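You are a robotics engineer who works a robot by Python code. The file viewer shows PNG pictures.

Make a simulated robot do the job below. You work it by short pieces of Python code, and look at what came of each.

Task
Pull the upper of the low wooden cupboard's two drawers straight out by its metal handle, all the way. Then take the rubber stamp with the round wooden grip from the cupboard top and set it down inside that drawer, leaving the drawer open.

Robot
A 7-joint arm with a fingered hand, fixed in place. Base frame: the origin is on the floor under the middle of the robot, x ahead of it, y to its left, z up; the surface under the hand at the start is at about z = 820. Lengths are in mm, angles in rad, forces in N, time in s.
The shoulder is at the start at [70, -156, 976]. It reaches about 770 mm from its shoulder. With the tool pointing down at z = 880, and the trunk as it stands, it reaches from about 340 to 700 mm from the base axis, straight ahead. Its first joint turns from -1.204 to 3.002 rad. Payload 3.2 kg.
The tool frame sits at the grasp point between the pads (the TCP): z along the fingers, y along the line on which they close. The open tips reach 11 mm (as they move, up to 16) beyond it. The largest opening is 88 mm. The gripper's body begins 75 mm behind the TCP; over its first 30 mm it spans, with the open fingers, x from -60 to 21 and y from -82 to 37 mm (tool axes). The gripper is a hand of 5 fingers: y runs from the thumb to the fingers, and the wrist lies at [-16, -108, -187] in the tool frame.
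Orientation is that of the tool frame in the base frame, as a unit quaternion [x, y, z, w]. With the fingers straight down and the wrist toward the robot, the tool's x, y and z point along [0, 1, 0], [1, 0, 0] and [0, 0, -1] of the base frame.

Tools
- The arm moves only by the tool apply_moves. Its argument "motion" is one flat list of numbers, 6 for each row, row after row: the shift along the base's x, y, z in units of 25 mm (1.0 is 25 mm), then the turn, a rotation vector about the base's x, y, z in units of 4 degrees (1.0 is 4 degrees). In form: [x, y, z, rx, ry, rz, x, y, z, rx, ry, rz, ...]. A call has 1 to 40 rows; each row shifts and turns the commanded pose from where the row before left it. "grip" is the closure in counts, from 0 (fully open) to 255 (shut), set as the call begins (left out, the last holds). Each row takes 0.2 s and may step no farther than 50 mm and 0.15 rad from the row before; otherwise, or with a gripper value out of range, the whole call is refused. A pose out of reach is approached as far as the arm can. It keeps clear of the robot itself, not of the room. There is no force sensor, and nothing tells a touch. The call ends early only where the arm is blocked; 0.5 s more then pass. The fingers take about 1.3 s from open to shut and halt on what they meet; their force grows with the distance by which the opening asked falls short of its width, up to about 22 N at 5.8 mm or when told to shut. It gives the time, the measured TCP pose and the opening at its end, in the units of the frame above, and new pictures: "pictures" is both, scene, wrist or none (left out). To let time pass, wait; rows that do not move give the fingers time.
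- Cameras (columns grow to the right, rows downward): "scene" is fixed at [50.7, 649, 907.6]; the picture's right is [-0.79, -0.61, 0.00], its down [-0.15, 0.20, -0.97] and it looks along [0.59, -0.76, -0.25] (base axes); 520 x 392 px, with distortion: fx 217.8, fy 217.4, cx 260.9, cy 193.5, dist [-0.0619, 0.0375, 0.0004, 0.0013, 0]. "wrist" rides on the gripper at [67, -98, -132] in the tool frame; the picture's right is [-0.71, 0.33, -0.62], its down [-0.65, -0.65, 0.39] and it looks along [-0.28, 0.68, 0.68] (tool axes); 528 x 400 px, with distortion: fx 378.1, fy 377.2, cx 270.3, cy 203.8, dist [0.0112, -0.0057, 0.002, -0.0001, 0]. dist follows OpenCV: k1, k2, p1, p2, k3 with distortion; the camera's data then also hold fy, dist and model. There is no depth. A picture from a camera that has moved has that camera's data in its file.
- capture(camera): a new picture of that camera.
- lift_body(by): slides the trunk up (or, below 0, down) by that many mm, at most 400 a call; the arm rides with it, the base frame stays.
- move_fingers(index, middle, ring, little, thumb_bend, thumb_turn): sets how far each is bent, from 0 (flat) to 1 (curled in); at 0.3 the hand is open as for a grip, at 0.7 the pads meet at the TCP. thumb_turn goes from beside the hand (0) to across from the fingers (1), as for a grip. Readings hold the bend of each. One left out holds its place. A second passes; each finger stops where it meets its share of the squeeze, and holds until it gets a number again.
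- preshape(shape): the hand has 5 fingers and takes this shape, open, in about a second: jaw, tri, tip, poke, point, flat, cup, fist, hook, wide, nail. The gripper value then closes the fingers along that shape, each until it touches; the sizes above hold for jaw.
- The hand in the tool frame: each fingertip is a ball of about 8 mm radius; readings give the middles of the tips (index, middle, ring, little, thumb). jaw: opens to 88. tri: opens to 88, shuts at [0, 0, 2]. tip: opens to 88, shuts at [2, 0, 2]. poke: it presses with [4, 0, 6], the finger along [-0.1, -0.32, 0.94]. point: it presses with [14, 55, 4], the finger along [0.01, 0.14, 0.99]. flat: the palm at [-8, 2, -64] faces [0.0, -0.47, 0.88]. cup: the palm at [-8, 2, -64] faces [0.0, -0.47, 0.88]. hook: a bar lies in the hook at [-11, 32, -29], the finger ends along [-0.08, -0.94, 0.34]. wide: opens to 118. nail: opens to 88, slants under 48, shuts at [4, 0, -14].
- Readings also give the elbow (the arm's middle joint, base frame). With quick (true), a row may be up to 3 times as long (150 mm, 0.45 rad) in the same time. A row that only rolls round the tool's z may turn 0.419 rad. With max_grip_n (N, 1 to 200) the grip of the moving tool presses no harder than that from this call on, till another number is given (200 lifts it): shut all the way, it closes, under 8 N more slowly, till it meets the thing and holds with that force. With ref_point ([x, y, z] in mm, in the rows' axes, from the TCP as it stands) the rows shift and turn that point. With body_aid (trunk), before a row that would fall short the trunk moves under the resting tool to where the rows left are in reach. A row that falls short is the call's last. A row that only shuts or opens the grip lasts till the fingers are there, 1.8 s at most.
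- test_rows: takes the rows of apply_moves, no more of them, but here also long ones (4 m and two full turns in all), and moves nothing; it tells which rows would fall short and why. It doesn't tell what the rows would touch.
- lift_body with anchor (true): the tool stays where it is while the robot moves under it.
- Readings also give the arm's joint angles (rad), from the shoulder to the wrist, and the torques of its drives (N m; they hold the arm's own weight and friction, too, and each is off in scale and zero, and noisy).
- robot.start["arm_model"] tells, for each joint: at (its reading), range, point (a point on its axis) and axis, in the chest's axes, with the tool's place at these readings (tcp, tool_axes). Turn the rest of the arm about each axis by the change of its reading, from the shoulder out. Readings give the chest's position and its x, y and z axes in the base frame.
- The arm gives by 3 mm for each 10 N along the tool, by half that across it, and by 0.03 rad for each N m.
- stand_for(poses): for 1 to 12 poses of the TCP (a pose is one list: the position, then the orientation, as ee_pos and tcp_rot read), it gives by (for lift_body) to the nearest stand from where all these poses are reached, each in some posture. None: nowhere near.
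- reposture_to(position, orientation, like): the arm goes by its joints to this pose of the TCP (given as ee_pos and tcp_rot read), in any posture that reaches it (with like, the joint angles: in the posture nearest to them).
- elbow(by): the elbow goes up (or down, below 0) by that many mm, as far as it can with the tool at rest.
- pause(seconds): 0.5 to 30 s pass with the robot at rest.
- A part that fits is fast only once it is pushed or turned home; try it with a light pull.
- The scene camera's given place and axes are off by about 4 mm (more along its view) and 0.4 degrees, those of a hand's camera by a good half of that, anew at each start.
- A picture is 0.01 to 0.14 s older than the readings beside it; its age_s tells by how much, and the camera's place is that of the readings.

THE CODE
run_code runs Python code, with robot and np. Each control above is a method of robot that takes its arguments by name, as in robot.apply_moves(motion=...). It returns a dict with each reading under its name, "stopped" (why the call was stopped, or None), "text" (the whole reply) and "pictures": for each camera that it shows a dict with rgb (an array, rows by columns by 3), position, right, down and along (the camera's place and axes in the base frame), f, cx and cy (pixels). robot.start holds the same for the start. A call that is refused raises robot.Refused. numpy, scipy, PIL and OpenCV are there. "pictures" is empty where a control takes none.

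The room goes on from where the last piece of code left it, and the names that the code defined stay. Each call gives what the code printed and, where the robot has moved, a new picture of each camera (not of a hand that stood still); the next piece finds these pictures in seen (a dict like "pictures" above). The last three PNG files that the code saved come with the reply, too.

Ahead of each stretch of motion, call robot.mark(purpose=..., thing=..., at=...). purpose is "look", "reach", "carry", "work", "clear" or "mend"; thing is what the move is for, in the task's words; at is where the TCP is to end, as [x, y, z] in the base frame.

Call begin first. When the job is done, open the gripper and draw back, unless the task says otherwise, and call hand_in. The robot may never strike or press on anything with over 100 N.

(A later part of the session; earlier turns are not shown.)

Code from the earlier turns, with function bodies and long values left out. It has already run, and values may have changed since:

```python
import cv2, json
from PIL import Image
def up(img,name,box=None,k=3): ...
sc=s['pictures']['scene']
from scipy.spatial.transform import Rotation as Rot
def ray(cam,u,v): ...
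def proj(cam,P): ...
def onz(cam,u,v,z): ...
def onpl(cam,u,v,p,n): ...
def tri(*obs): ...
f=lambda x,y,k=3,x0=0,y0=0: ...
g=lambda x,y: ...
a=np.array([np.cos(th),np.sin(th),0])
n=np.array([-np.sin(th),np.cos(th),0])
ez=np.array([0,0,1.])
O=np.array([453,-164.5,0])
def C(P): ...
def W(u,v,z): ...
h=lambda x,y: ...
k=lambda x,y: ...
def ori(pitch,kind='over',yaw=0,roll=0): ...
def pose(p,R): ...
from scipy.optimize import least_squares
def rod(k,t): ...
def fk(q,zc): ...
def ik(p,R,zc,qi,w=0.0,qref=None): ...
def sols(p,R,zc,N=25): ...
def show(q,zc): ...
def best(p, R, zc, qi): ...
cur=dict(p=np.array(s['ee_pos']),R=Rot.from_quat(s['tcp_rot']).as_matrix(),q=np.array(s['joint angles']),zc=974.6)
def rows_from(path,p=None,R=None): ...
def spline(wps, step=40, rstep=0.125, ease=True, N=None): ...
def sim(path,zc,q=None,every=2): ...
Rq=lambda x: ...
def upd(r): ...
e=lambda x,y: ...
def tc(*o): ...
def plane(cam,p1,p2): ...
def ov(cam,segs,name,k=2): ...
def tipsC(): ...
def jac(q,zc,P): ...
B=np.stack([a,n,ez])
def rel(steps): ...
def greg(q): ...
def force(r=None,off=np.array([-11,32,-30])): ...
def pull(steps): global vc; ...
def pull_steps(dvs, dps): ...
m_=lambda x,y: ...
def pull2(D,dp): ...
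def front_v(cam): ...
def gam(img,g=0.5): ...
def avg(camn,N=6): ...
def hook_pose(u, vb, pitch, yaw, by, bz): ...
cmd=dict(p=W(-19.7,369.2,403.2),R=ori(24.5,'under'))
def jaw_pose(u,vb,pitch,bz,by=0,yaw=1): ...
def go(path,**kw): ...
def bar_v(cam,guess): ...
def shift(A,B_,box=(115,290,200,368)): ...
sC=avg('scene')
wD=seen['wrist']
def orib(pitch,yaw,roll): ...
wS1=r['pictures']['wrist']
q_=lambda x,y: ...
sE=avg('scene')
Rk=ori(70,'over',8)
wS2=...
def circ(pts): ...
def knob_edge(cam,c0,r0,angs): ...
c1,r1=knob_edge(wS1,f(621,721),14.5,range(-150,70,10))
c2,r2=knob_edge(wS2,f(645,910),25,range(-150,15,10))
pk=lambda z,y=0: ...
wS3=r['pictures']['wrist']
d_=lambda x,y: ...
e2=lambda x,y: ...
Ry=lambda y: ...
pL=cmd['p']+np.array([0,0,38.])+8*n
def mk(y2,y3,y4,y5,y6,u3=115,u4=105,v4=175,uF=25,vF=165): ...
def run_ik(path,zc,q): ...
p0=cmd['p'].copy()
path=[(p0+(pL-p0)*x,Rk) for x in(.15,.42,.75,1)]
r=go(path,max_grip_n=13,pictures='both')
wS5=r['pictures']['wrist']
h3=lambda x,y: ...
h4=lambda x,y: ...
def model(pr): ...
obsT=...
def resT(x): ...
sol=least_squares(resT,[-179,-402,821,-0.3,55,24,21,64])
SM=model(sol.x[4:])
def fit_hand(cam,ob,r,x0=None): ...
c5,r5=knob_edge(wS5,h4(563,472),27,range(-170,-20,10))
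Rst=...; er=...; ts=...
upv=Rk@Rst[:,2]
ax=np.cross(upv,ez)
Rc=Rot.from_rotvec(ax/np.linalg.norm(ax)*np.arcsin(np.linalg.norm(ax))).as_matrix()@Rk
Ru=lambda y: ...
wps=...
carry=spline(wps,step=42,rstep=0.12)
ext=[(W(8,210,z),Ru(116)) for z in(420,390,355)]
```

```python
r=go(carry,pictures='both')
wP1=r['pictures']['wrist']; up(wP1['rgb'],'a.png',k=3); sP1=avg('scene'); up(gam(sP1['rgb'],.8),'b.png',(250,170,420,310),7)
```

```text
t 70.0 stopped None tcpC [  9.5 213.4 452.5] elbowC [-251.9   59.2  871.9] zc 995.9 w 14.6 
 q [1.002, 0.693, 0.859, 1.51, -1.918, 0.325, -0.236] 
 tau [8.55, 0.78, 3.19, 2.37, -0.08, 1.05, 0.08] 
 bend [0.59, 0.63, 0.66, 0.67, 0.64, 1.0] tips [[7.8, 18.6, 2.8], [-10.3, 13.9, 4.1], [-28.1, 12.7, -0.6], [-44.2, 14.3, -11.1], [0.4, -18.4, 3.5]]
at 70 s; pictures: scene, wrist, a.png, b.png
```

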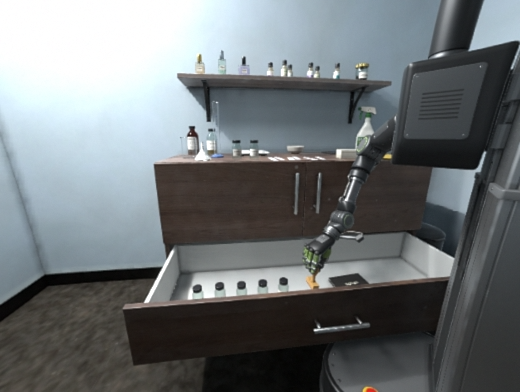

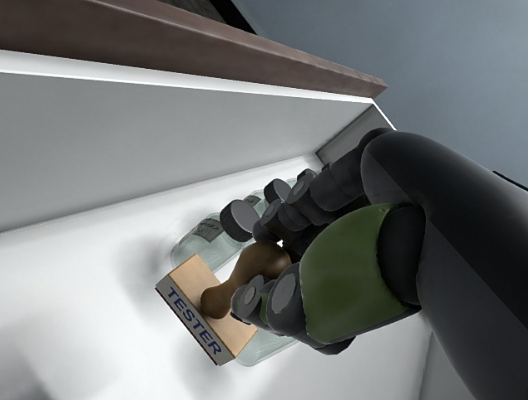

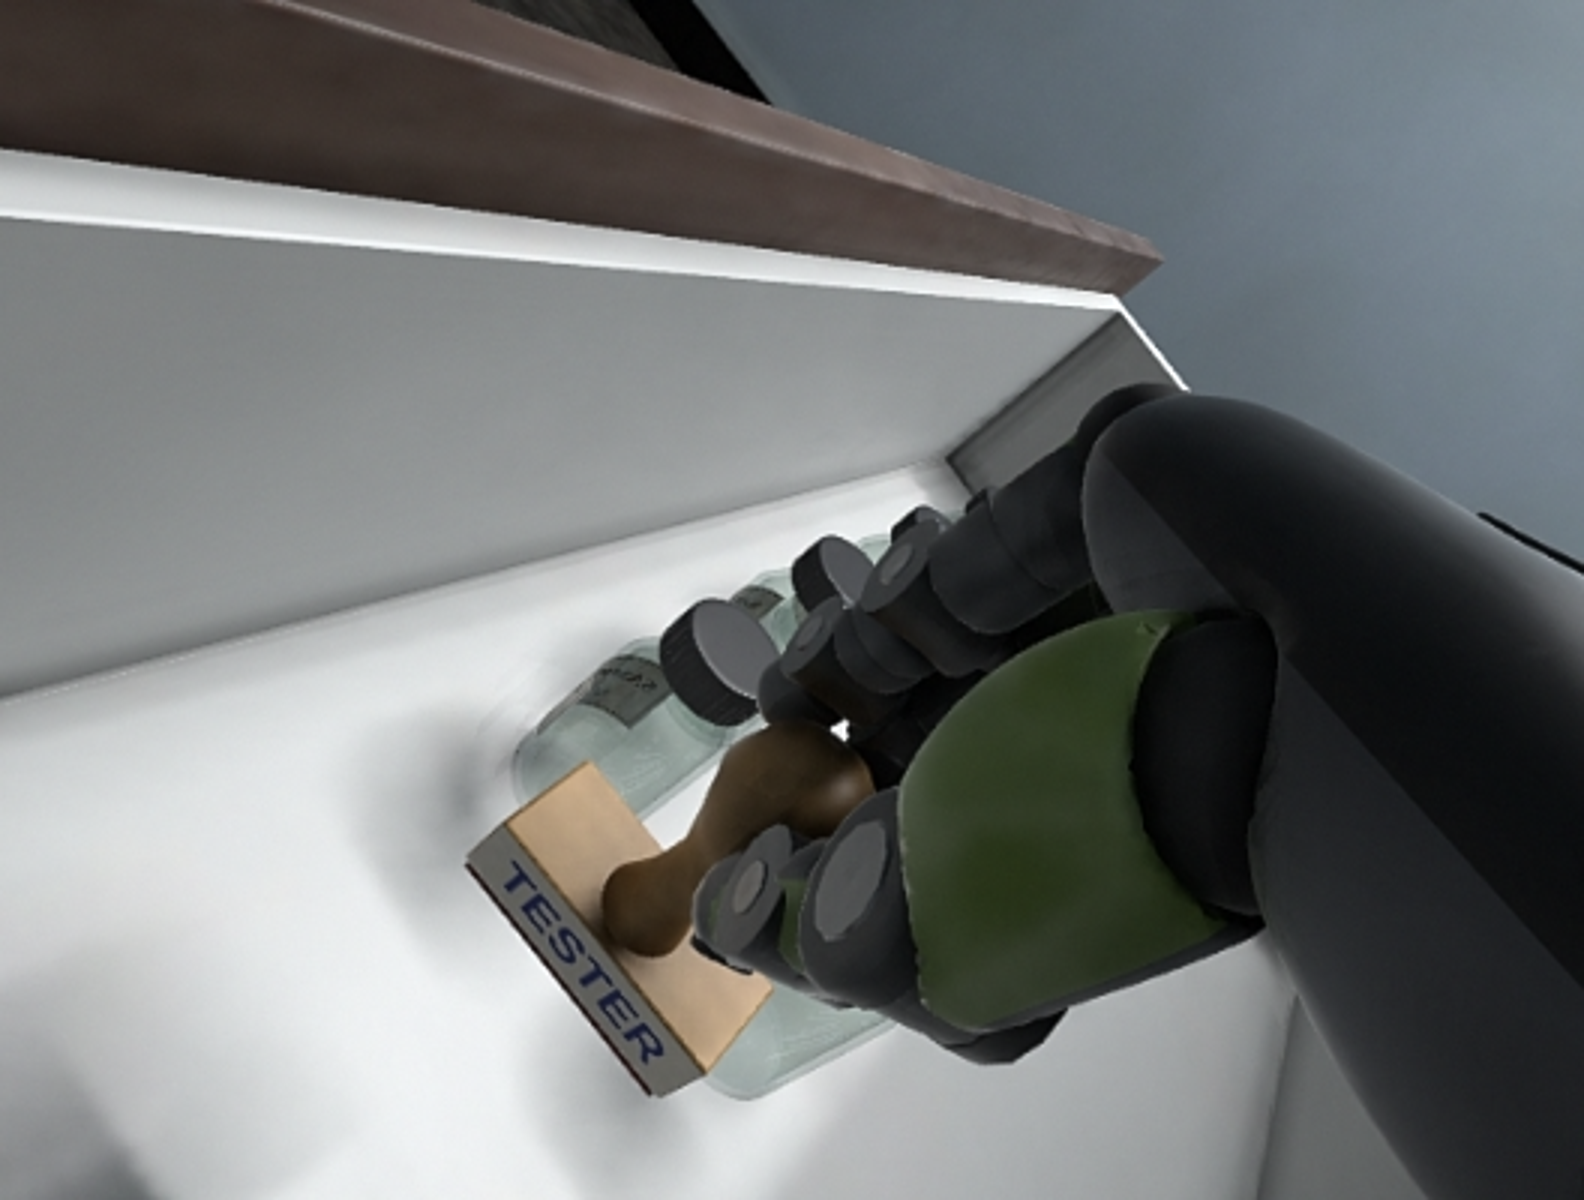

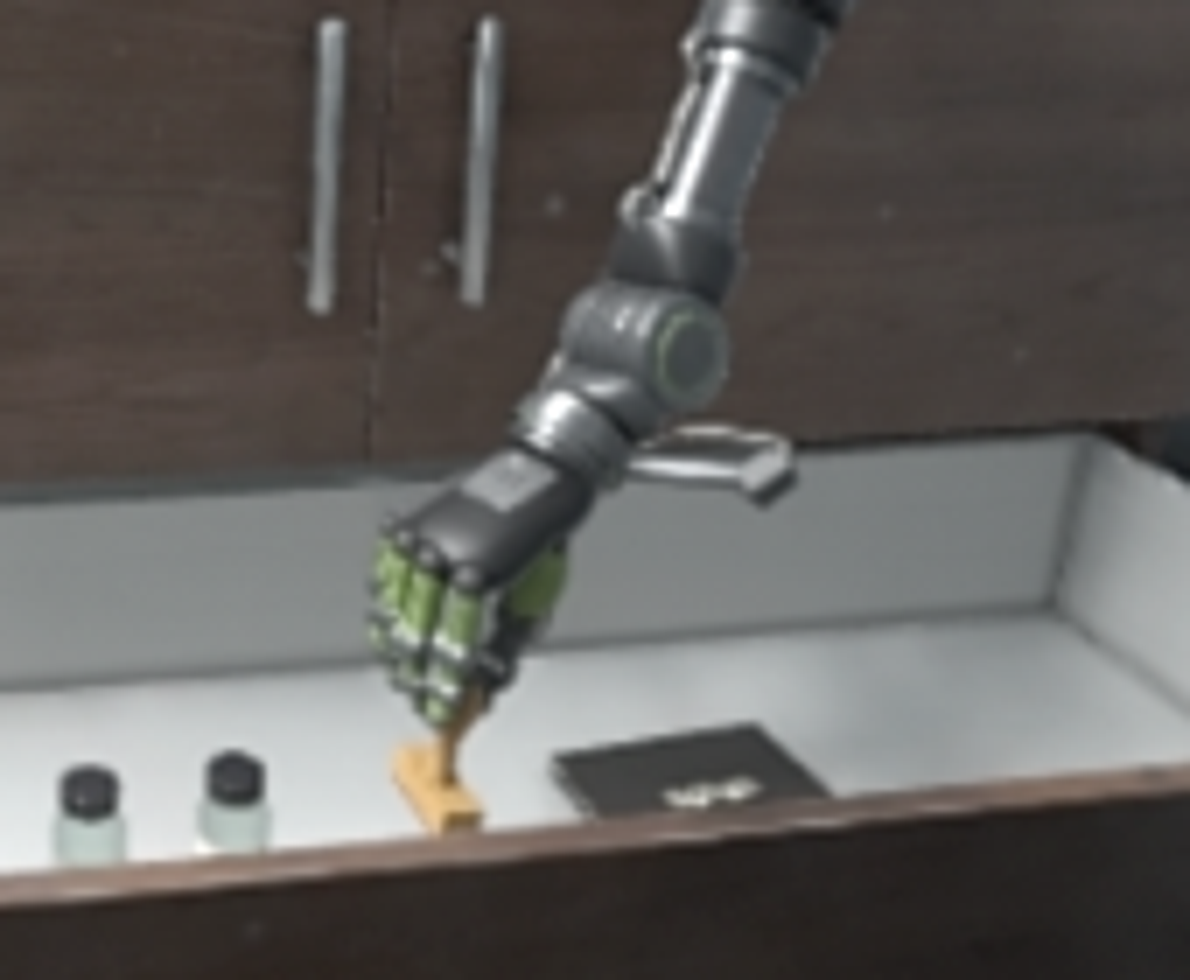

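```python
ts,Rst,er=fit_hand(wP1,dict(tfl=f(506,824),tbl=f(589,760),tbr=f(773,992),tfr=f(705,1073),bfl=f(468,858),bfr=f(657,1094),k=f(795,802)),cur['r'])
print('foot in tool',ts,'err',er,'knob in tool',ts+Rst@np.array(SM['k']),'up',np.round(B@cur['R']@Rst[:,2],3).tolist(),'foot',C(cur['p']+cur['R']@ts))
print('front inner top edge',[C(onz(wP1,*f(*p),477.5)) for p in[(265,0),(1163,258)]],'outer',[C(onz(wP1,*f(*p),477.5)) for p in[(462,0),(1140,237)]])
print('front top edges in wD',[C(onz(wD,*d_(*p),477.5)) for p in[(55,0),(1000,795),(0,92),(920,826)]])
for v in(340,344):
    P=onpl(wP1,*f(0,149),O+v*n,n); Pi=onz(wP1,*f(0,216),P[2]); vi=C(Pi)[1]
    print(v,'wall top',C(P),'inner',C(Pi),'floor',[C(onpl(wP1,*f(*p),O+vi*n,n)) for p in[(0,702),(500,570),(946,459)]])
cap,er=tri((wP1,*f(733,648)),(wD,*d_(868,1053))); print('cap',C(cap),er)
cap2,er=tri((wP1,*f(850,570)),(wD,*d_(1083,1182))); print('cap2',C(cap2),er)
# bottle foot: circle under the cap, for several floor heights
im=cv2.resize(wP1['rgb'],None,fx=4,fy=4,interpolation=cv2.INTER_CUBIC); im2=cv2.resize(wD['rgb'],None,fx=4,fy=4,interpolation=cv2.INTER_CUBIC)
tt=np.linspace(0,2*np.pi,60)
for z,col in((295,(255,0,0)),(305,(0,160,0)),(315,(0,0,255))):
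    c_=np.c_[cap[0]+21*np.cos(tt),cap[1]+21*np.sin(tt),0*tt+z]
    for I,cam in((im,wP1),(im2,wD)): cv2.polylines(I,[np.round(proj(cam,c_)*4+1.5).astype(np.int32)],True,col,1,cv2.LINE_AA)
Image.fromarray(np.hstack([im[750:1250,550:1100],im2[1100:1600,600:1150]])).resize((1650,750),Image.BICUBIC).save('a.png')
```

```text
foot in tool [-5.1 -5.3 62.7] err 1.2479815916360621 knob in tool [-0.6  3.9  1.6] up [-0.107, 0.003, 0.994] foot [ 20.1 214.5 390.3]
front inner top edge [array([-17. , 344.8, 477.5]), array([614.3, 354.3, 477.5])] outer [array([ 32.2, 362.2, 477.5]), array([589.2, 368.4, 477.5])]
front top edges in wD [array([-174.6,  361. ,  477.5]), array([ 48.1, 360.8, 477.5]), array([-171.2,  343.1,  477.5]), array([ 40.3, 345.1, 477.5])]
340 wall top [-44.2 340.  449.9] inner [-49.5 328.2 449.9] floor [array([ -9. , 328.2, 313. ]), array([136.4, 328.2, 318.4]), array([514.9, 328.2, 323.7])]
344 wall top [-41.4 344.  446.4] inner [-46.8 331.8 446.4] floor [array([ -5.1, 331.8, 305.1]), array([145. , 331.8, 310.7]), array([535.7, 331.8, 316.2])]
cap [114.  257.2 389.5] [0.9, 0.9]
cap2 [191.2 265.4 391.3] [1.5, 1.5]
at 70 s; pictures: a.png
```

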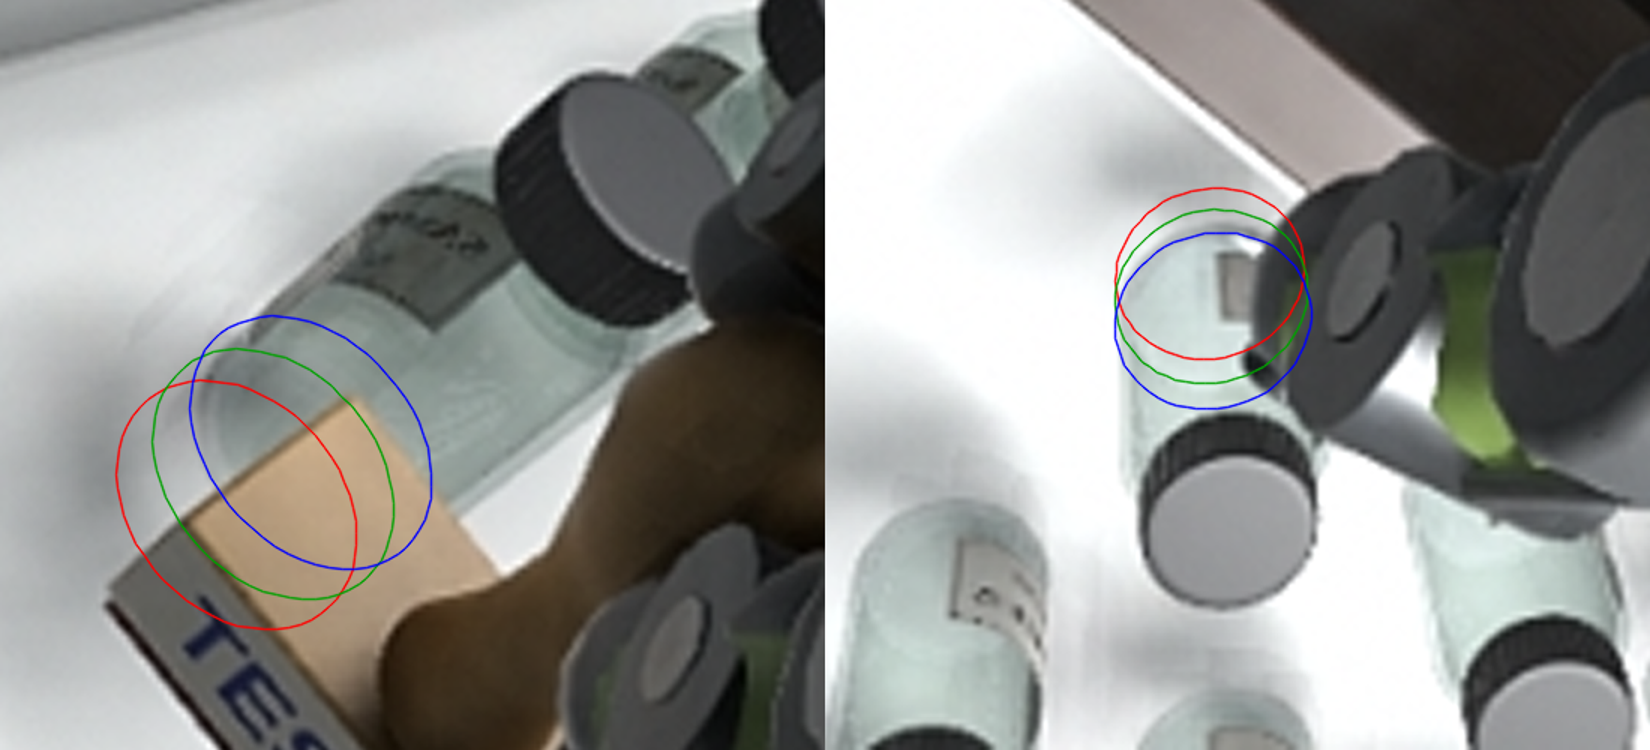

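```python
def level(Rcmd):
    upv=cur['R']@Rst[:,2]; ax=np.cross(upv,ez); return Rot.from_rotvec(ax/np.linalg.norm(ax)*np.arcsin(np.linalg.norm(ax))).as_matrix()@Rcmd
Rp=level(cmd['R']); errp=cur['p']-cmd['p']; print(B@errp)
pT=W(2,210,317)-Rp@ts-errp*np.array([0,0,1])
path=spline([(cmd['p'],cmd['R']),(pT,Rp)],step=17,rstep=0.04); print(len(path),C(pT))
print(robot.test_rows(motion=rows_from(path+[(pT-14*ez,Rp)],cmd['p'],cmd['R']))['text'].split('\n')[0])
r=go(path,pictures='both')
wP2=r['pictures']['wrist']; up(wP2['rgb'],'a.png',k=3); print(force(off=np.zeros(3)))
```

```text
[1.5 3.4 0.5]
7 [ -2.1 208.6 379.5]
every row is in reach
t 71.8 stopped None tcpC [ -0.4 211.  377.7] elbowC [-201.1   96.4  834.2] zc 995.9 w 14.1 
 q [0.899, 0.41, 0.702, 1.105, -1.96, 0.433, 0.04] 
 tau [8.19, 0.87, 2.71, 1.12, 0.07, 0.94, -0.01] 
 bend [0.59, 0.63, 0.66, 0.67, 0.64, 1.0] tips [[8.1, 20.4, 2.9], [-10.3, 13.9, 4.1], [-28.1, 12.7, -0.6], [-44.2, 14.3, -11.1], [1.0, -17.7, 3.6]]
[-0.6 -0.1  1.6]
at 72 s; pictures: scene, wrist, a.png
```

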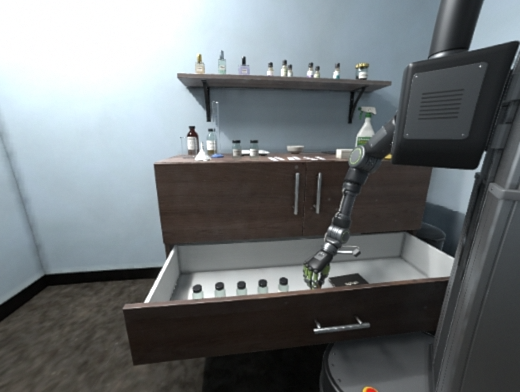

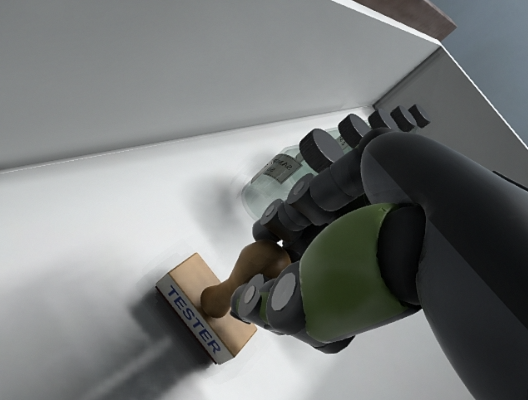

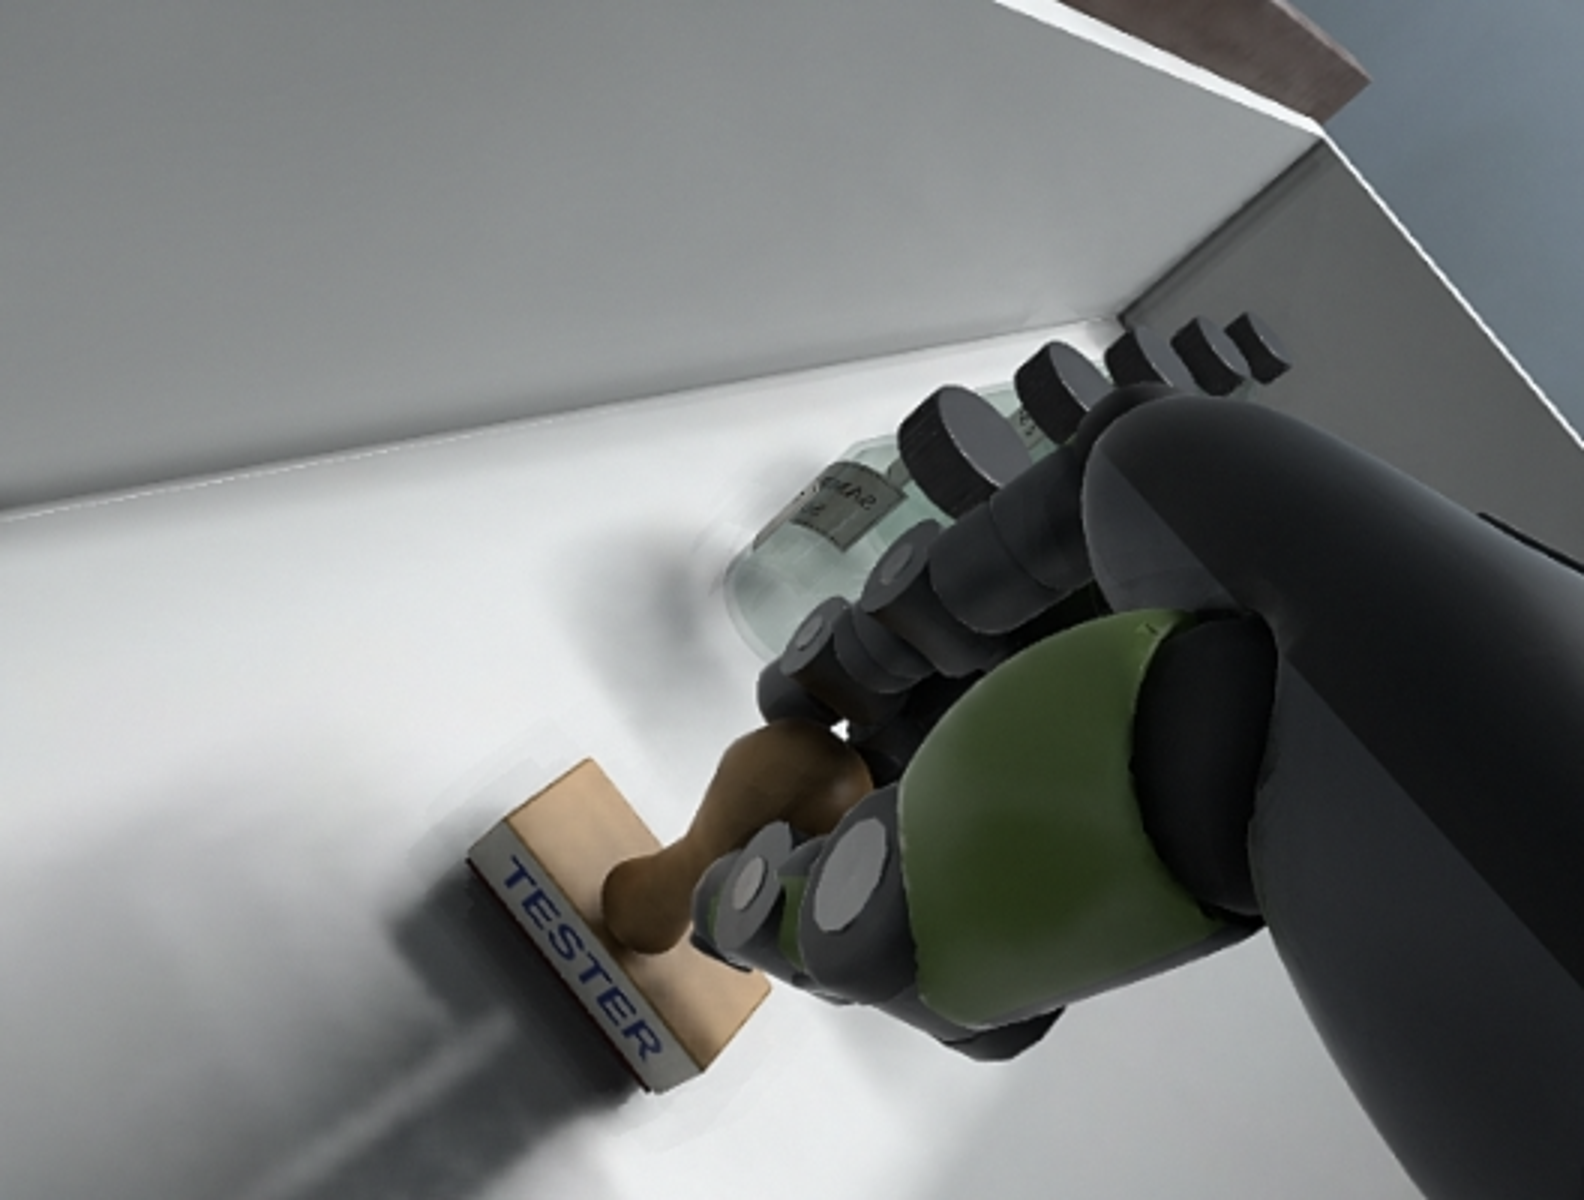

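```python
oA,nA=plane(wP1,f(0,702),f(500,570)); oB,nB=plane(wP2,f(0,519),f(600,412))
for u in(0,60,120): print(C(np.linalg.solve(np.array([nA,nB,a]),[nA@oA,nB@oB,a@O+u])))
print('cap',tc((wP1,*f(733,648)),(wP2,*f(985,437))))
print('foot',C(cur['p']+cur['R']@ts),'up',np.round(B@cur['R']@Rst[:,2],3).tolist())
Fz0=force(off=np.zeros(3))[2]
p0=cmd['p'].copy()
r=go([(p0-d*ez,Rp) for d in(3,5.5,7)],pictures='wrist'); print(force(off=np.zeros(3)),'foot',C(cur['p']+cur['R']@ts))
wP3=r['pictures']['wrist']
up(np.hstack([wP2['rgb'][220:400,110:300],wP3['rgb'][220:400,110:300]]),'a.png',k=4)
```

```text
[ -0. 336. 296.]
[ 60.  338.9 291.8]
[120.  341.8 287.7]
cap (array([118. , 256.6, 387.7]), [0.5, 0.5])
foot [  3.8 212.1 314.7] up [-0.005, 0.002, 1.0]
t 72.9 stopped None tcpC [ -0.6 210.1 373.1] elbowC [-198.9  101.   830.8] zc 995.9 w 17.0 
 q [0.888, 0.384, 0.682, 1.063, -1.967, 0.45, 0.075] 
 tau [7.28, 0.42, 1.5, 0.18, -0.03, 0.62, 0.04] 
 bend [0.61, 0.63, 0.66, 0.67, 0.63, 1.0] tips [[7.8, 18.7, 2.1], [-10.3, 13.9, 4.1], [-28.1, 12.7, -0.6], [-44.2, 14.3, -11.1], [0.8, -17.7, 3.0]]
[ 0.3  0.1 -3. ] foot [  3.3 211.3 310.1]
at 73 s; pictures: scene, wrist, a.png
```

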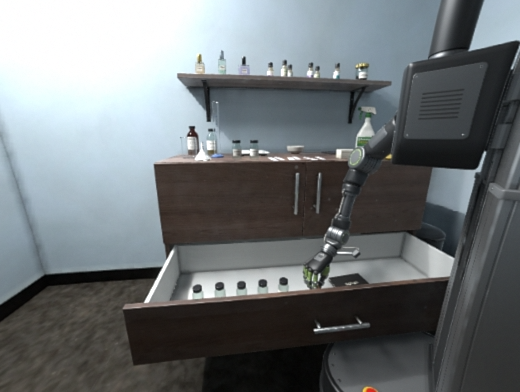

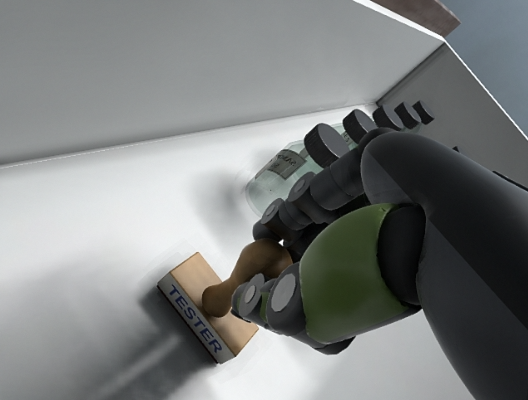

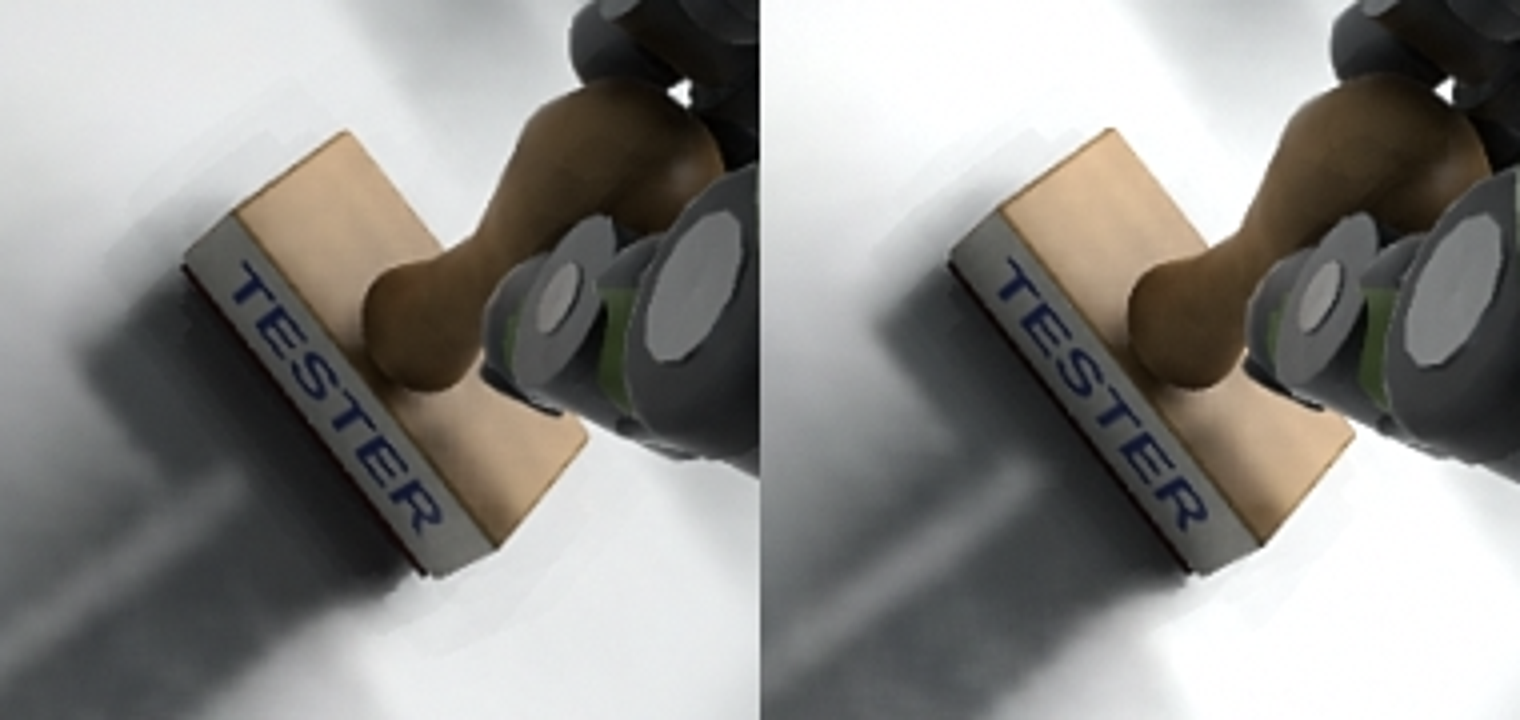

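```python
p0=cmd['p'].copy(); pEnd=W(20,215,560)
robot.mark(purpose='clear',thing="rubber stamp with the round wooden grip",at=[float(x) for x in pEnd])
r=upd(robot.apply_moves(motion=[0]*6,grip=95,pictures='wrist')); wP4=r['pictures']['wrist']
up(wP4['rgb'],'a.png',k=2)
```

```text
t 74.7 stopped None tcpC [ -0.1 210.9 372.5] elbowC [-199.2  101.9  831.6] zc 995.9 w 54.0 
 q [0.887, 0.382, 0.682, 1.061, -1.967, 0.45, 0.077] 
 tau [8.42, 0.5, 2.21, 0.73, 0.02, 1.0, 0.04] 
 bend [0.46, 0.45, 0.45, 0.46, 0.46, 0.99] tips [[9.3, 34.3, 3.8], [-10.0, 34.9, 4.5], [-28.0, 36.0, -0.1], [-44.4, 35.2, -15.4], [-0.3, -35.9, 2.7]]
at 75 s; pictures: scene, wrist, a.png
```

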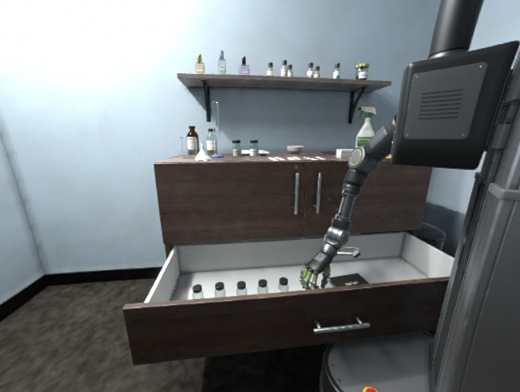

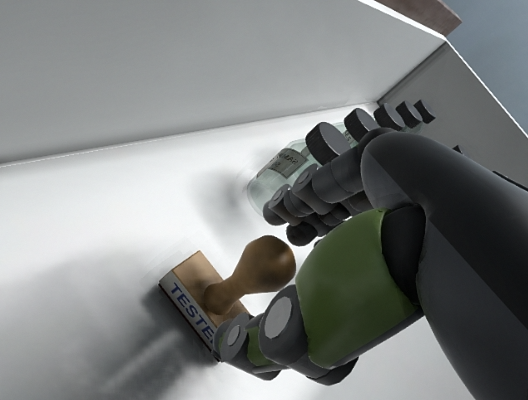

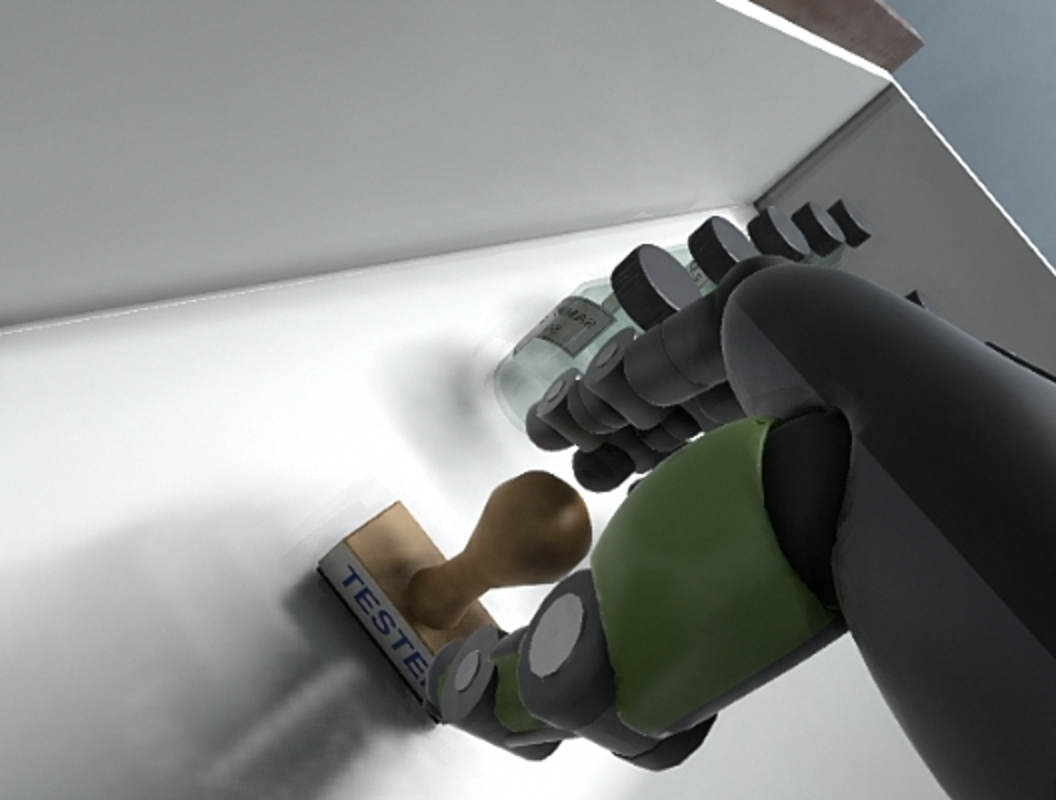

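```python
path=spline([(cmd['p'],Rp),(cmd['p']+55*ez,Rp),(W(5,212,560),Rp)],step=32)
robot.mark(purpose='clear',thing="rubber stamp with the round wooden grip",at=[float(x) for x in path[-1][0]])
r=go(path[:2]+path[2:],pictures='both')
sF=avg('scene'); print('drawer shift px since the stop',shift(sC,sF)); print('knob top px',proj(sF,W(3,211,383)))
up(gam(sF['rgb'],.8),'b.png',(110,110,470,375),4); up(r['pictures']['wrist']['rgb'],'a.png',k=2)
up(np.vstack([sc['rgb'][45:170,150:400],sF['rgb'][45:170,150:400]]),'c.png',k=5)
```

```text
t 76.8 stopped None tcpC [  6.7 213.1 559.8] elbowC [-328.3   47.   911.2] zc 995.6 w 53.4 
 q [0.998, 1.068, 1.225, 2.004, -1.974, -0.201, -0.265] 
 tau [7.18, 1.62, 4.05, 4.04, 0.06, 1.0, 0.04] 
 bend [0.46, 0.45, 0.45, 0.46, 0.46, 0.99] tips [[10.0, 33.0, 2.6], [-10.0, 34.9, 4.5], [-28.0, 36.0, -0.1], [-44.4, 35.2, -15.4], [-0.3, -35.9, 2.7]]
drawer shift px since the stop [0.01, 0.0]
knob top px [[316.4 286. ]]
at 77 s; pictures: scene, wrist, b.png, a.png, c.png
```

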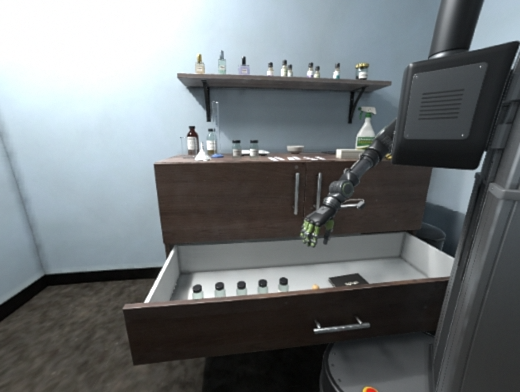

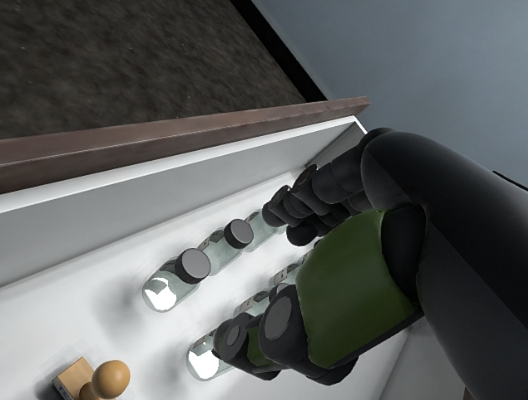

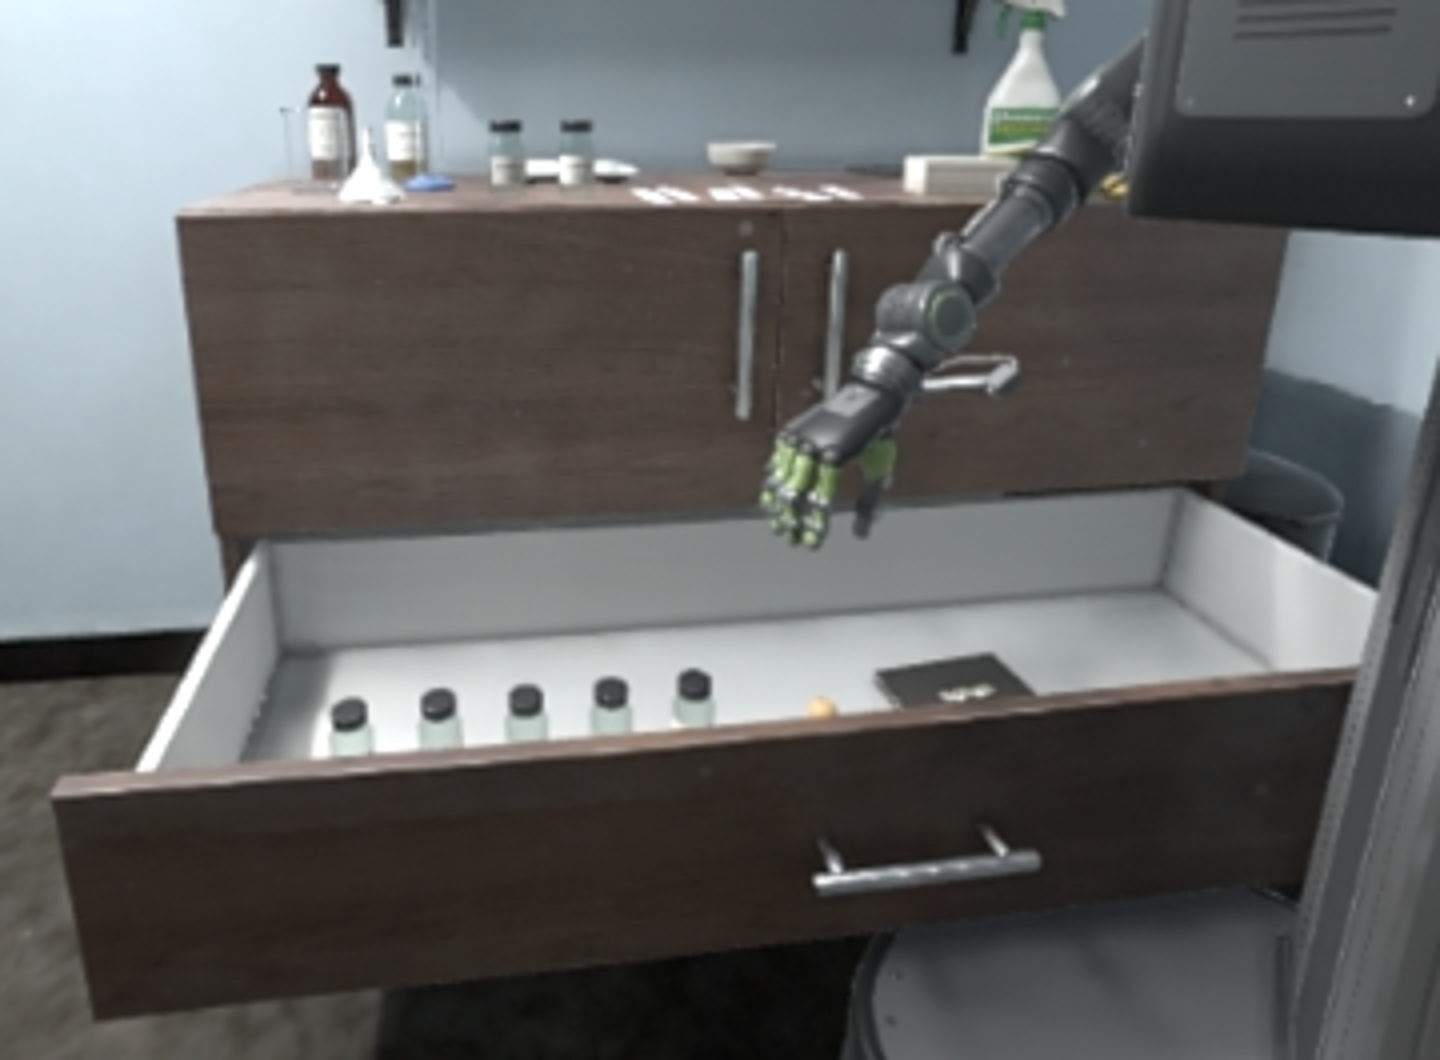

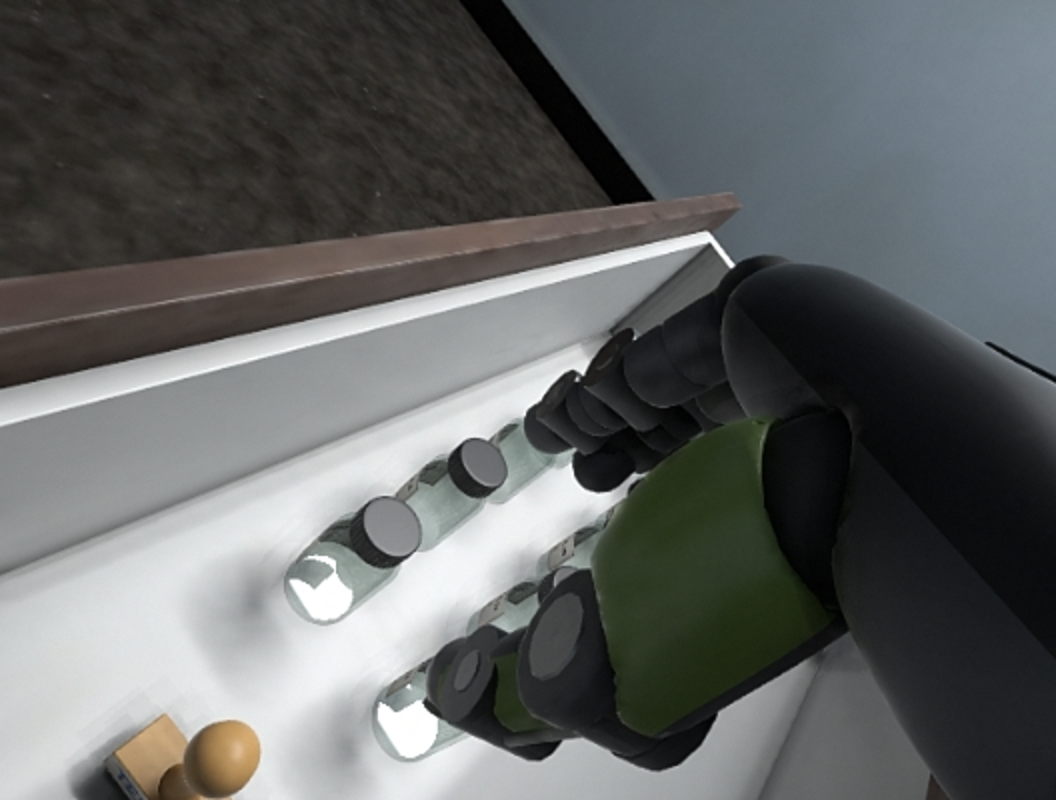

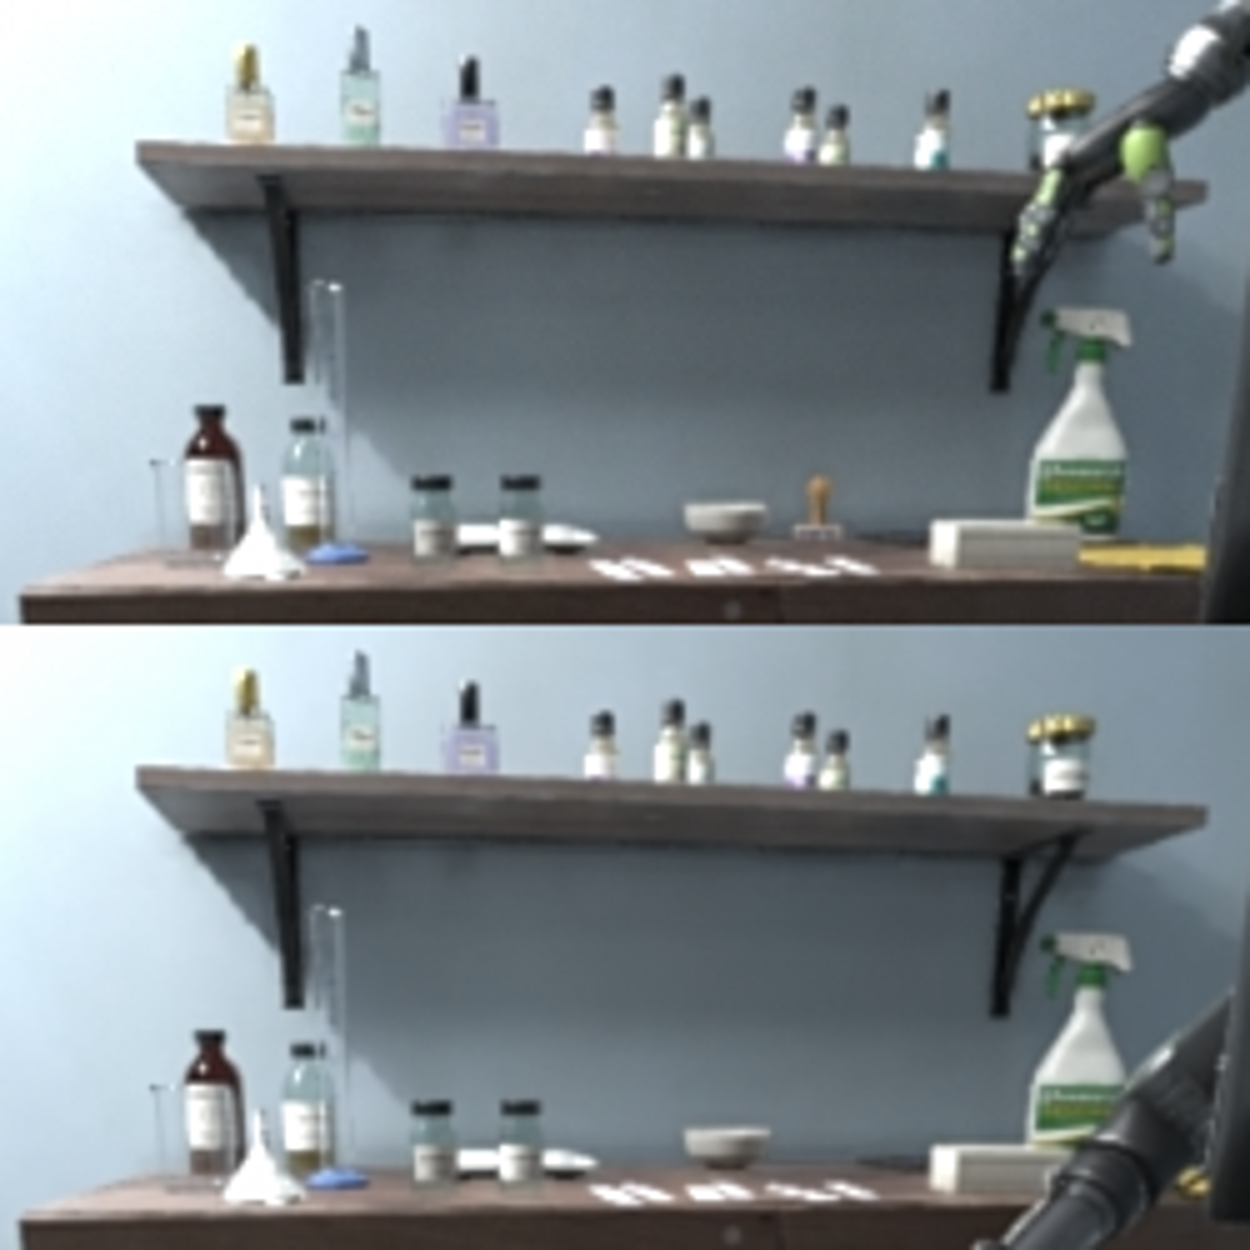

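```python
up(np.vstack([x['rgb'][130:168,275:400] for x in(sc,sC,sE,sF)]),'c.png',k=9)
print('bowl shift px',shift(sC,sF,(282,140,308,157)),'box',shift(sC,sF,(332,146,356,160)))
```

```text
bowl shift px [-0.03, -0.01] box [-0.04, -0.08]
at 77 s; pictures: c.png
```

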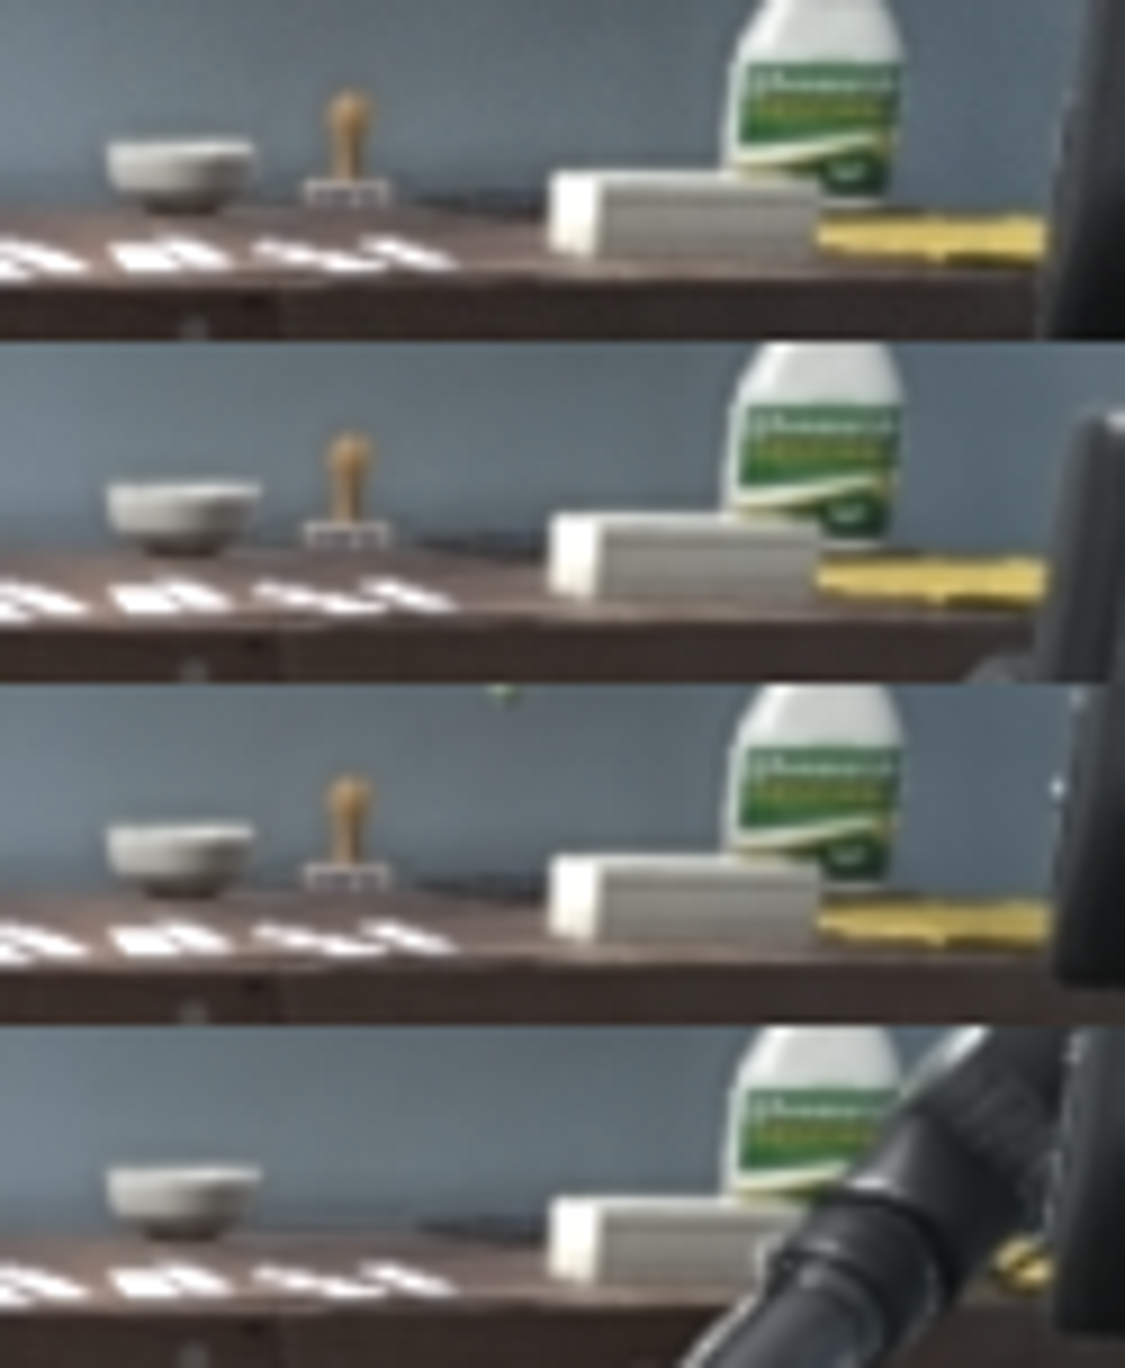

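Request:
hand_in()

```text
Handed in.
```

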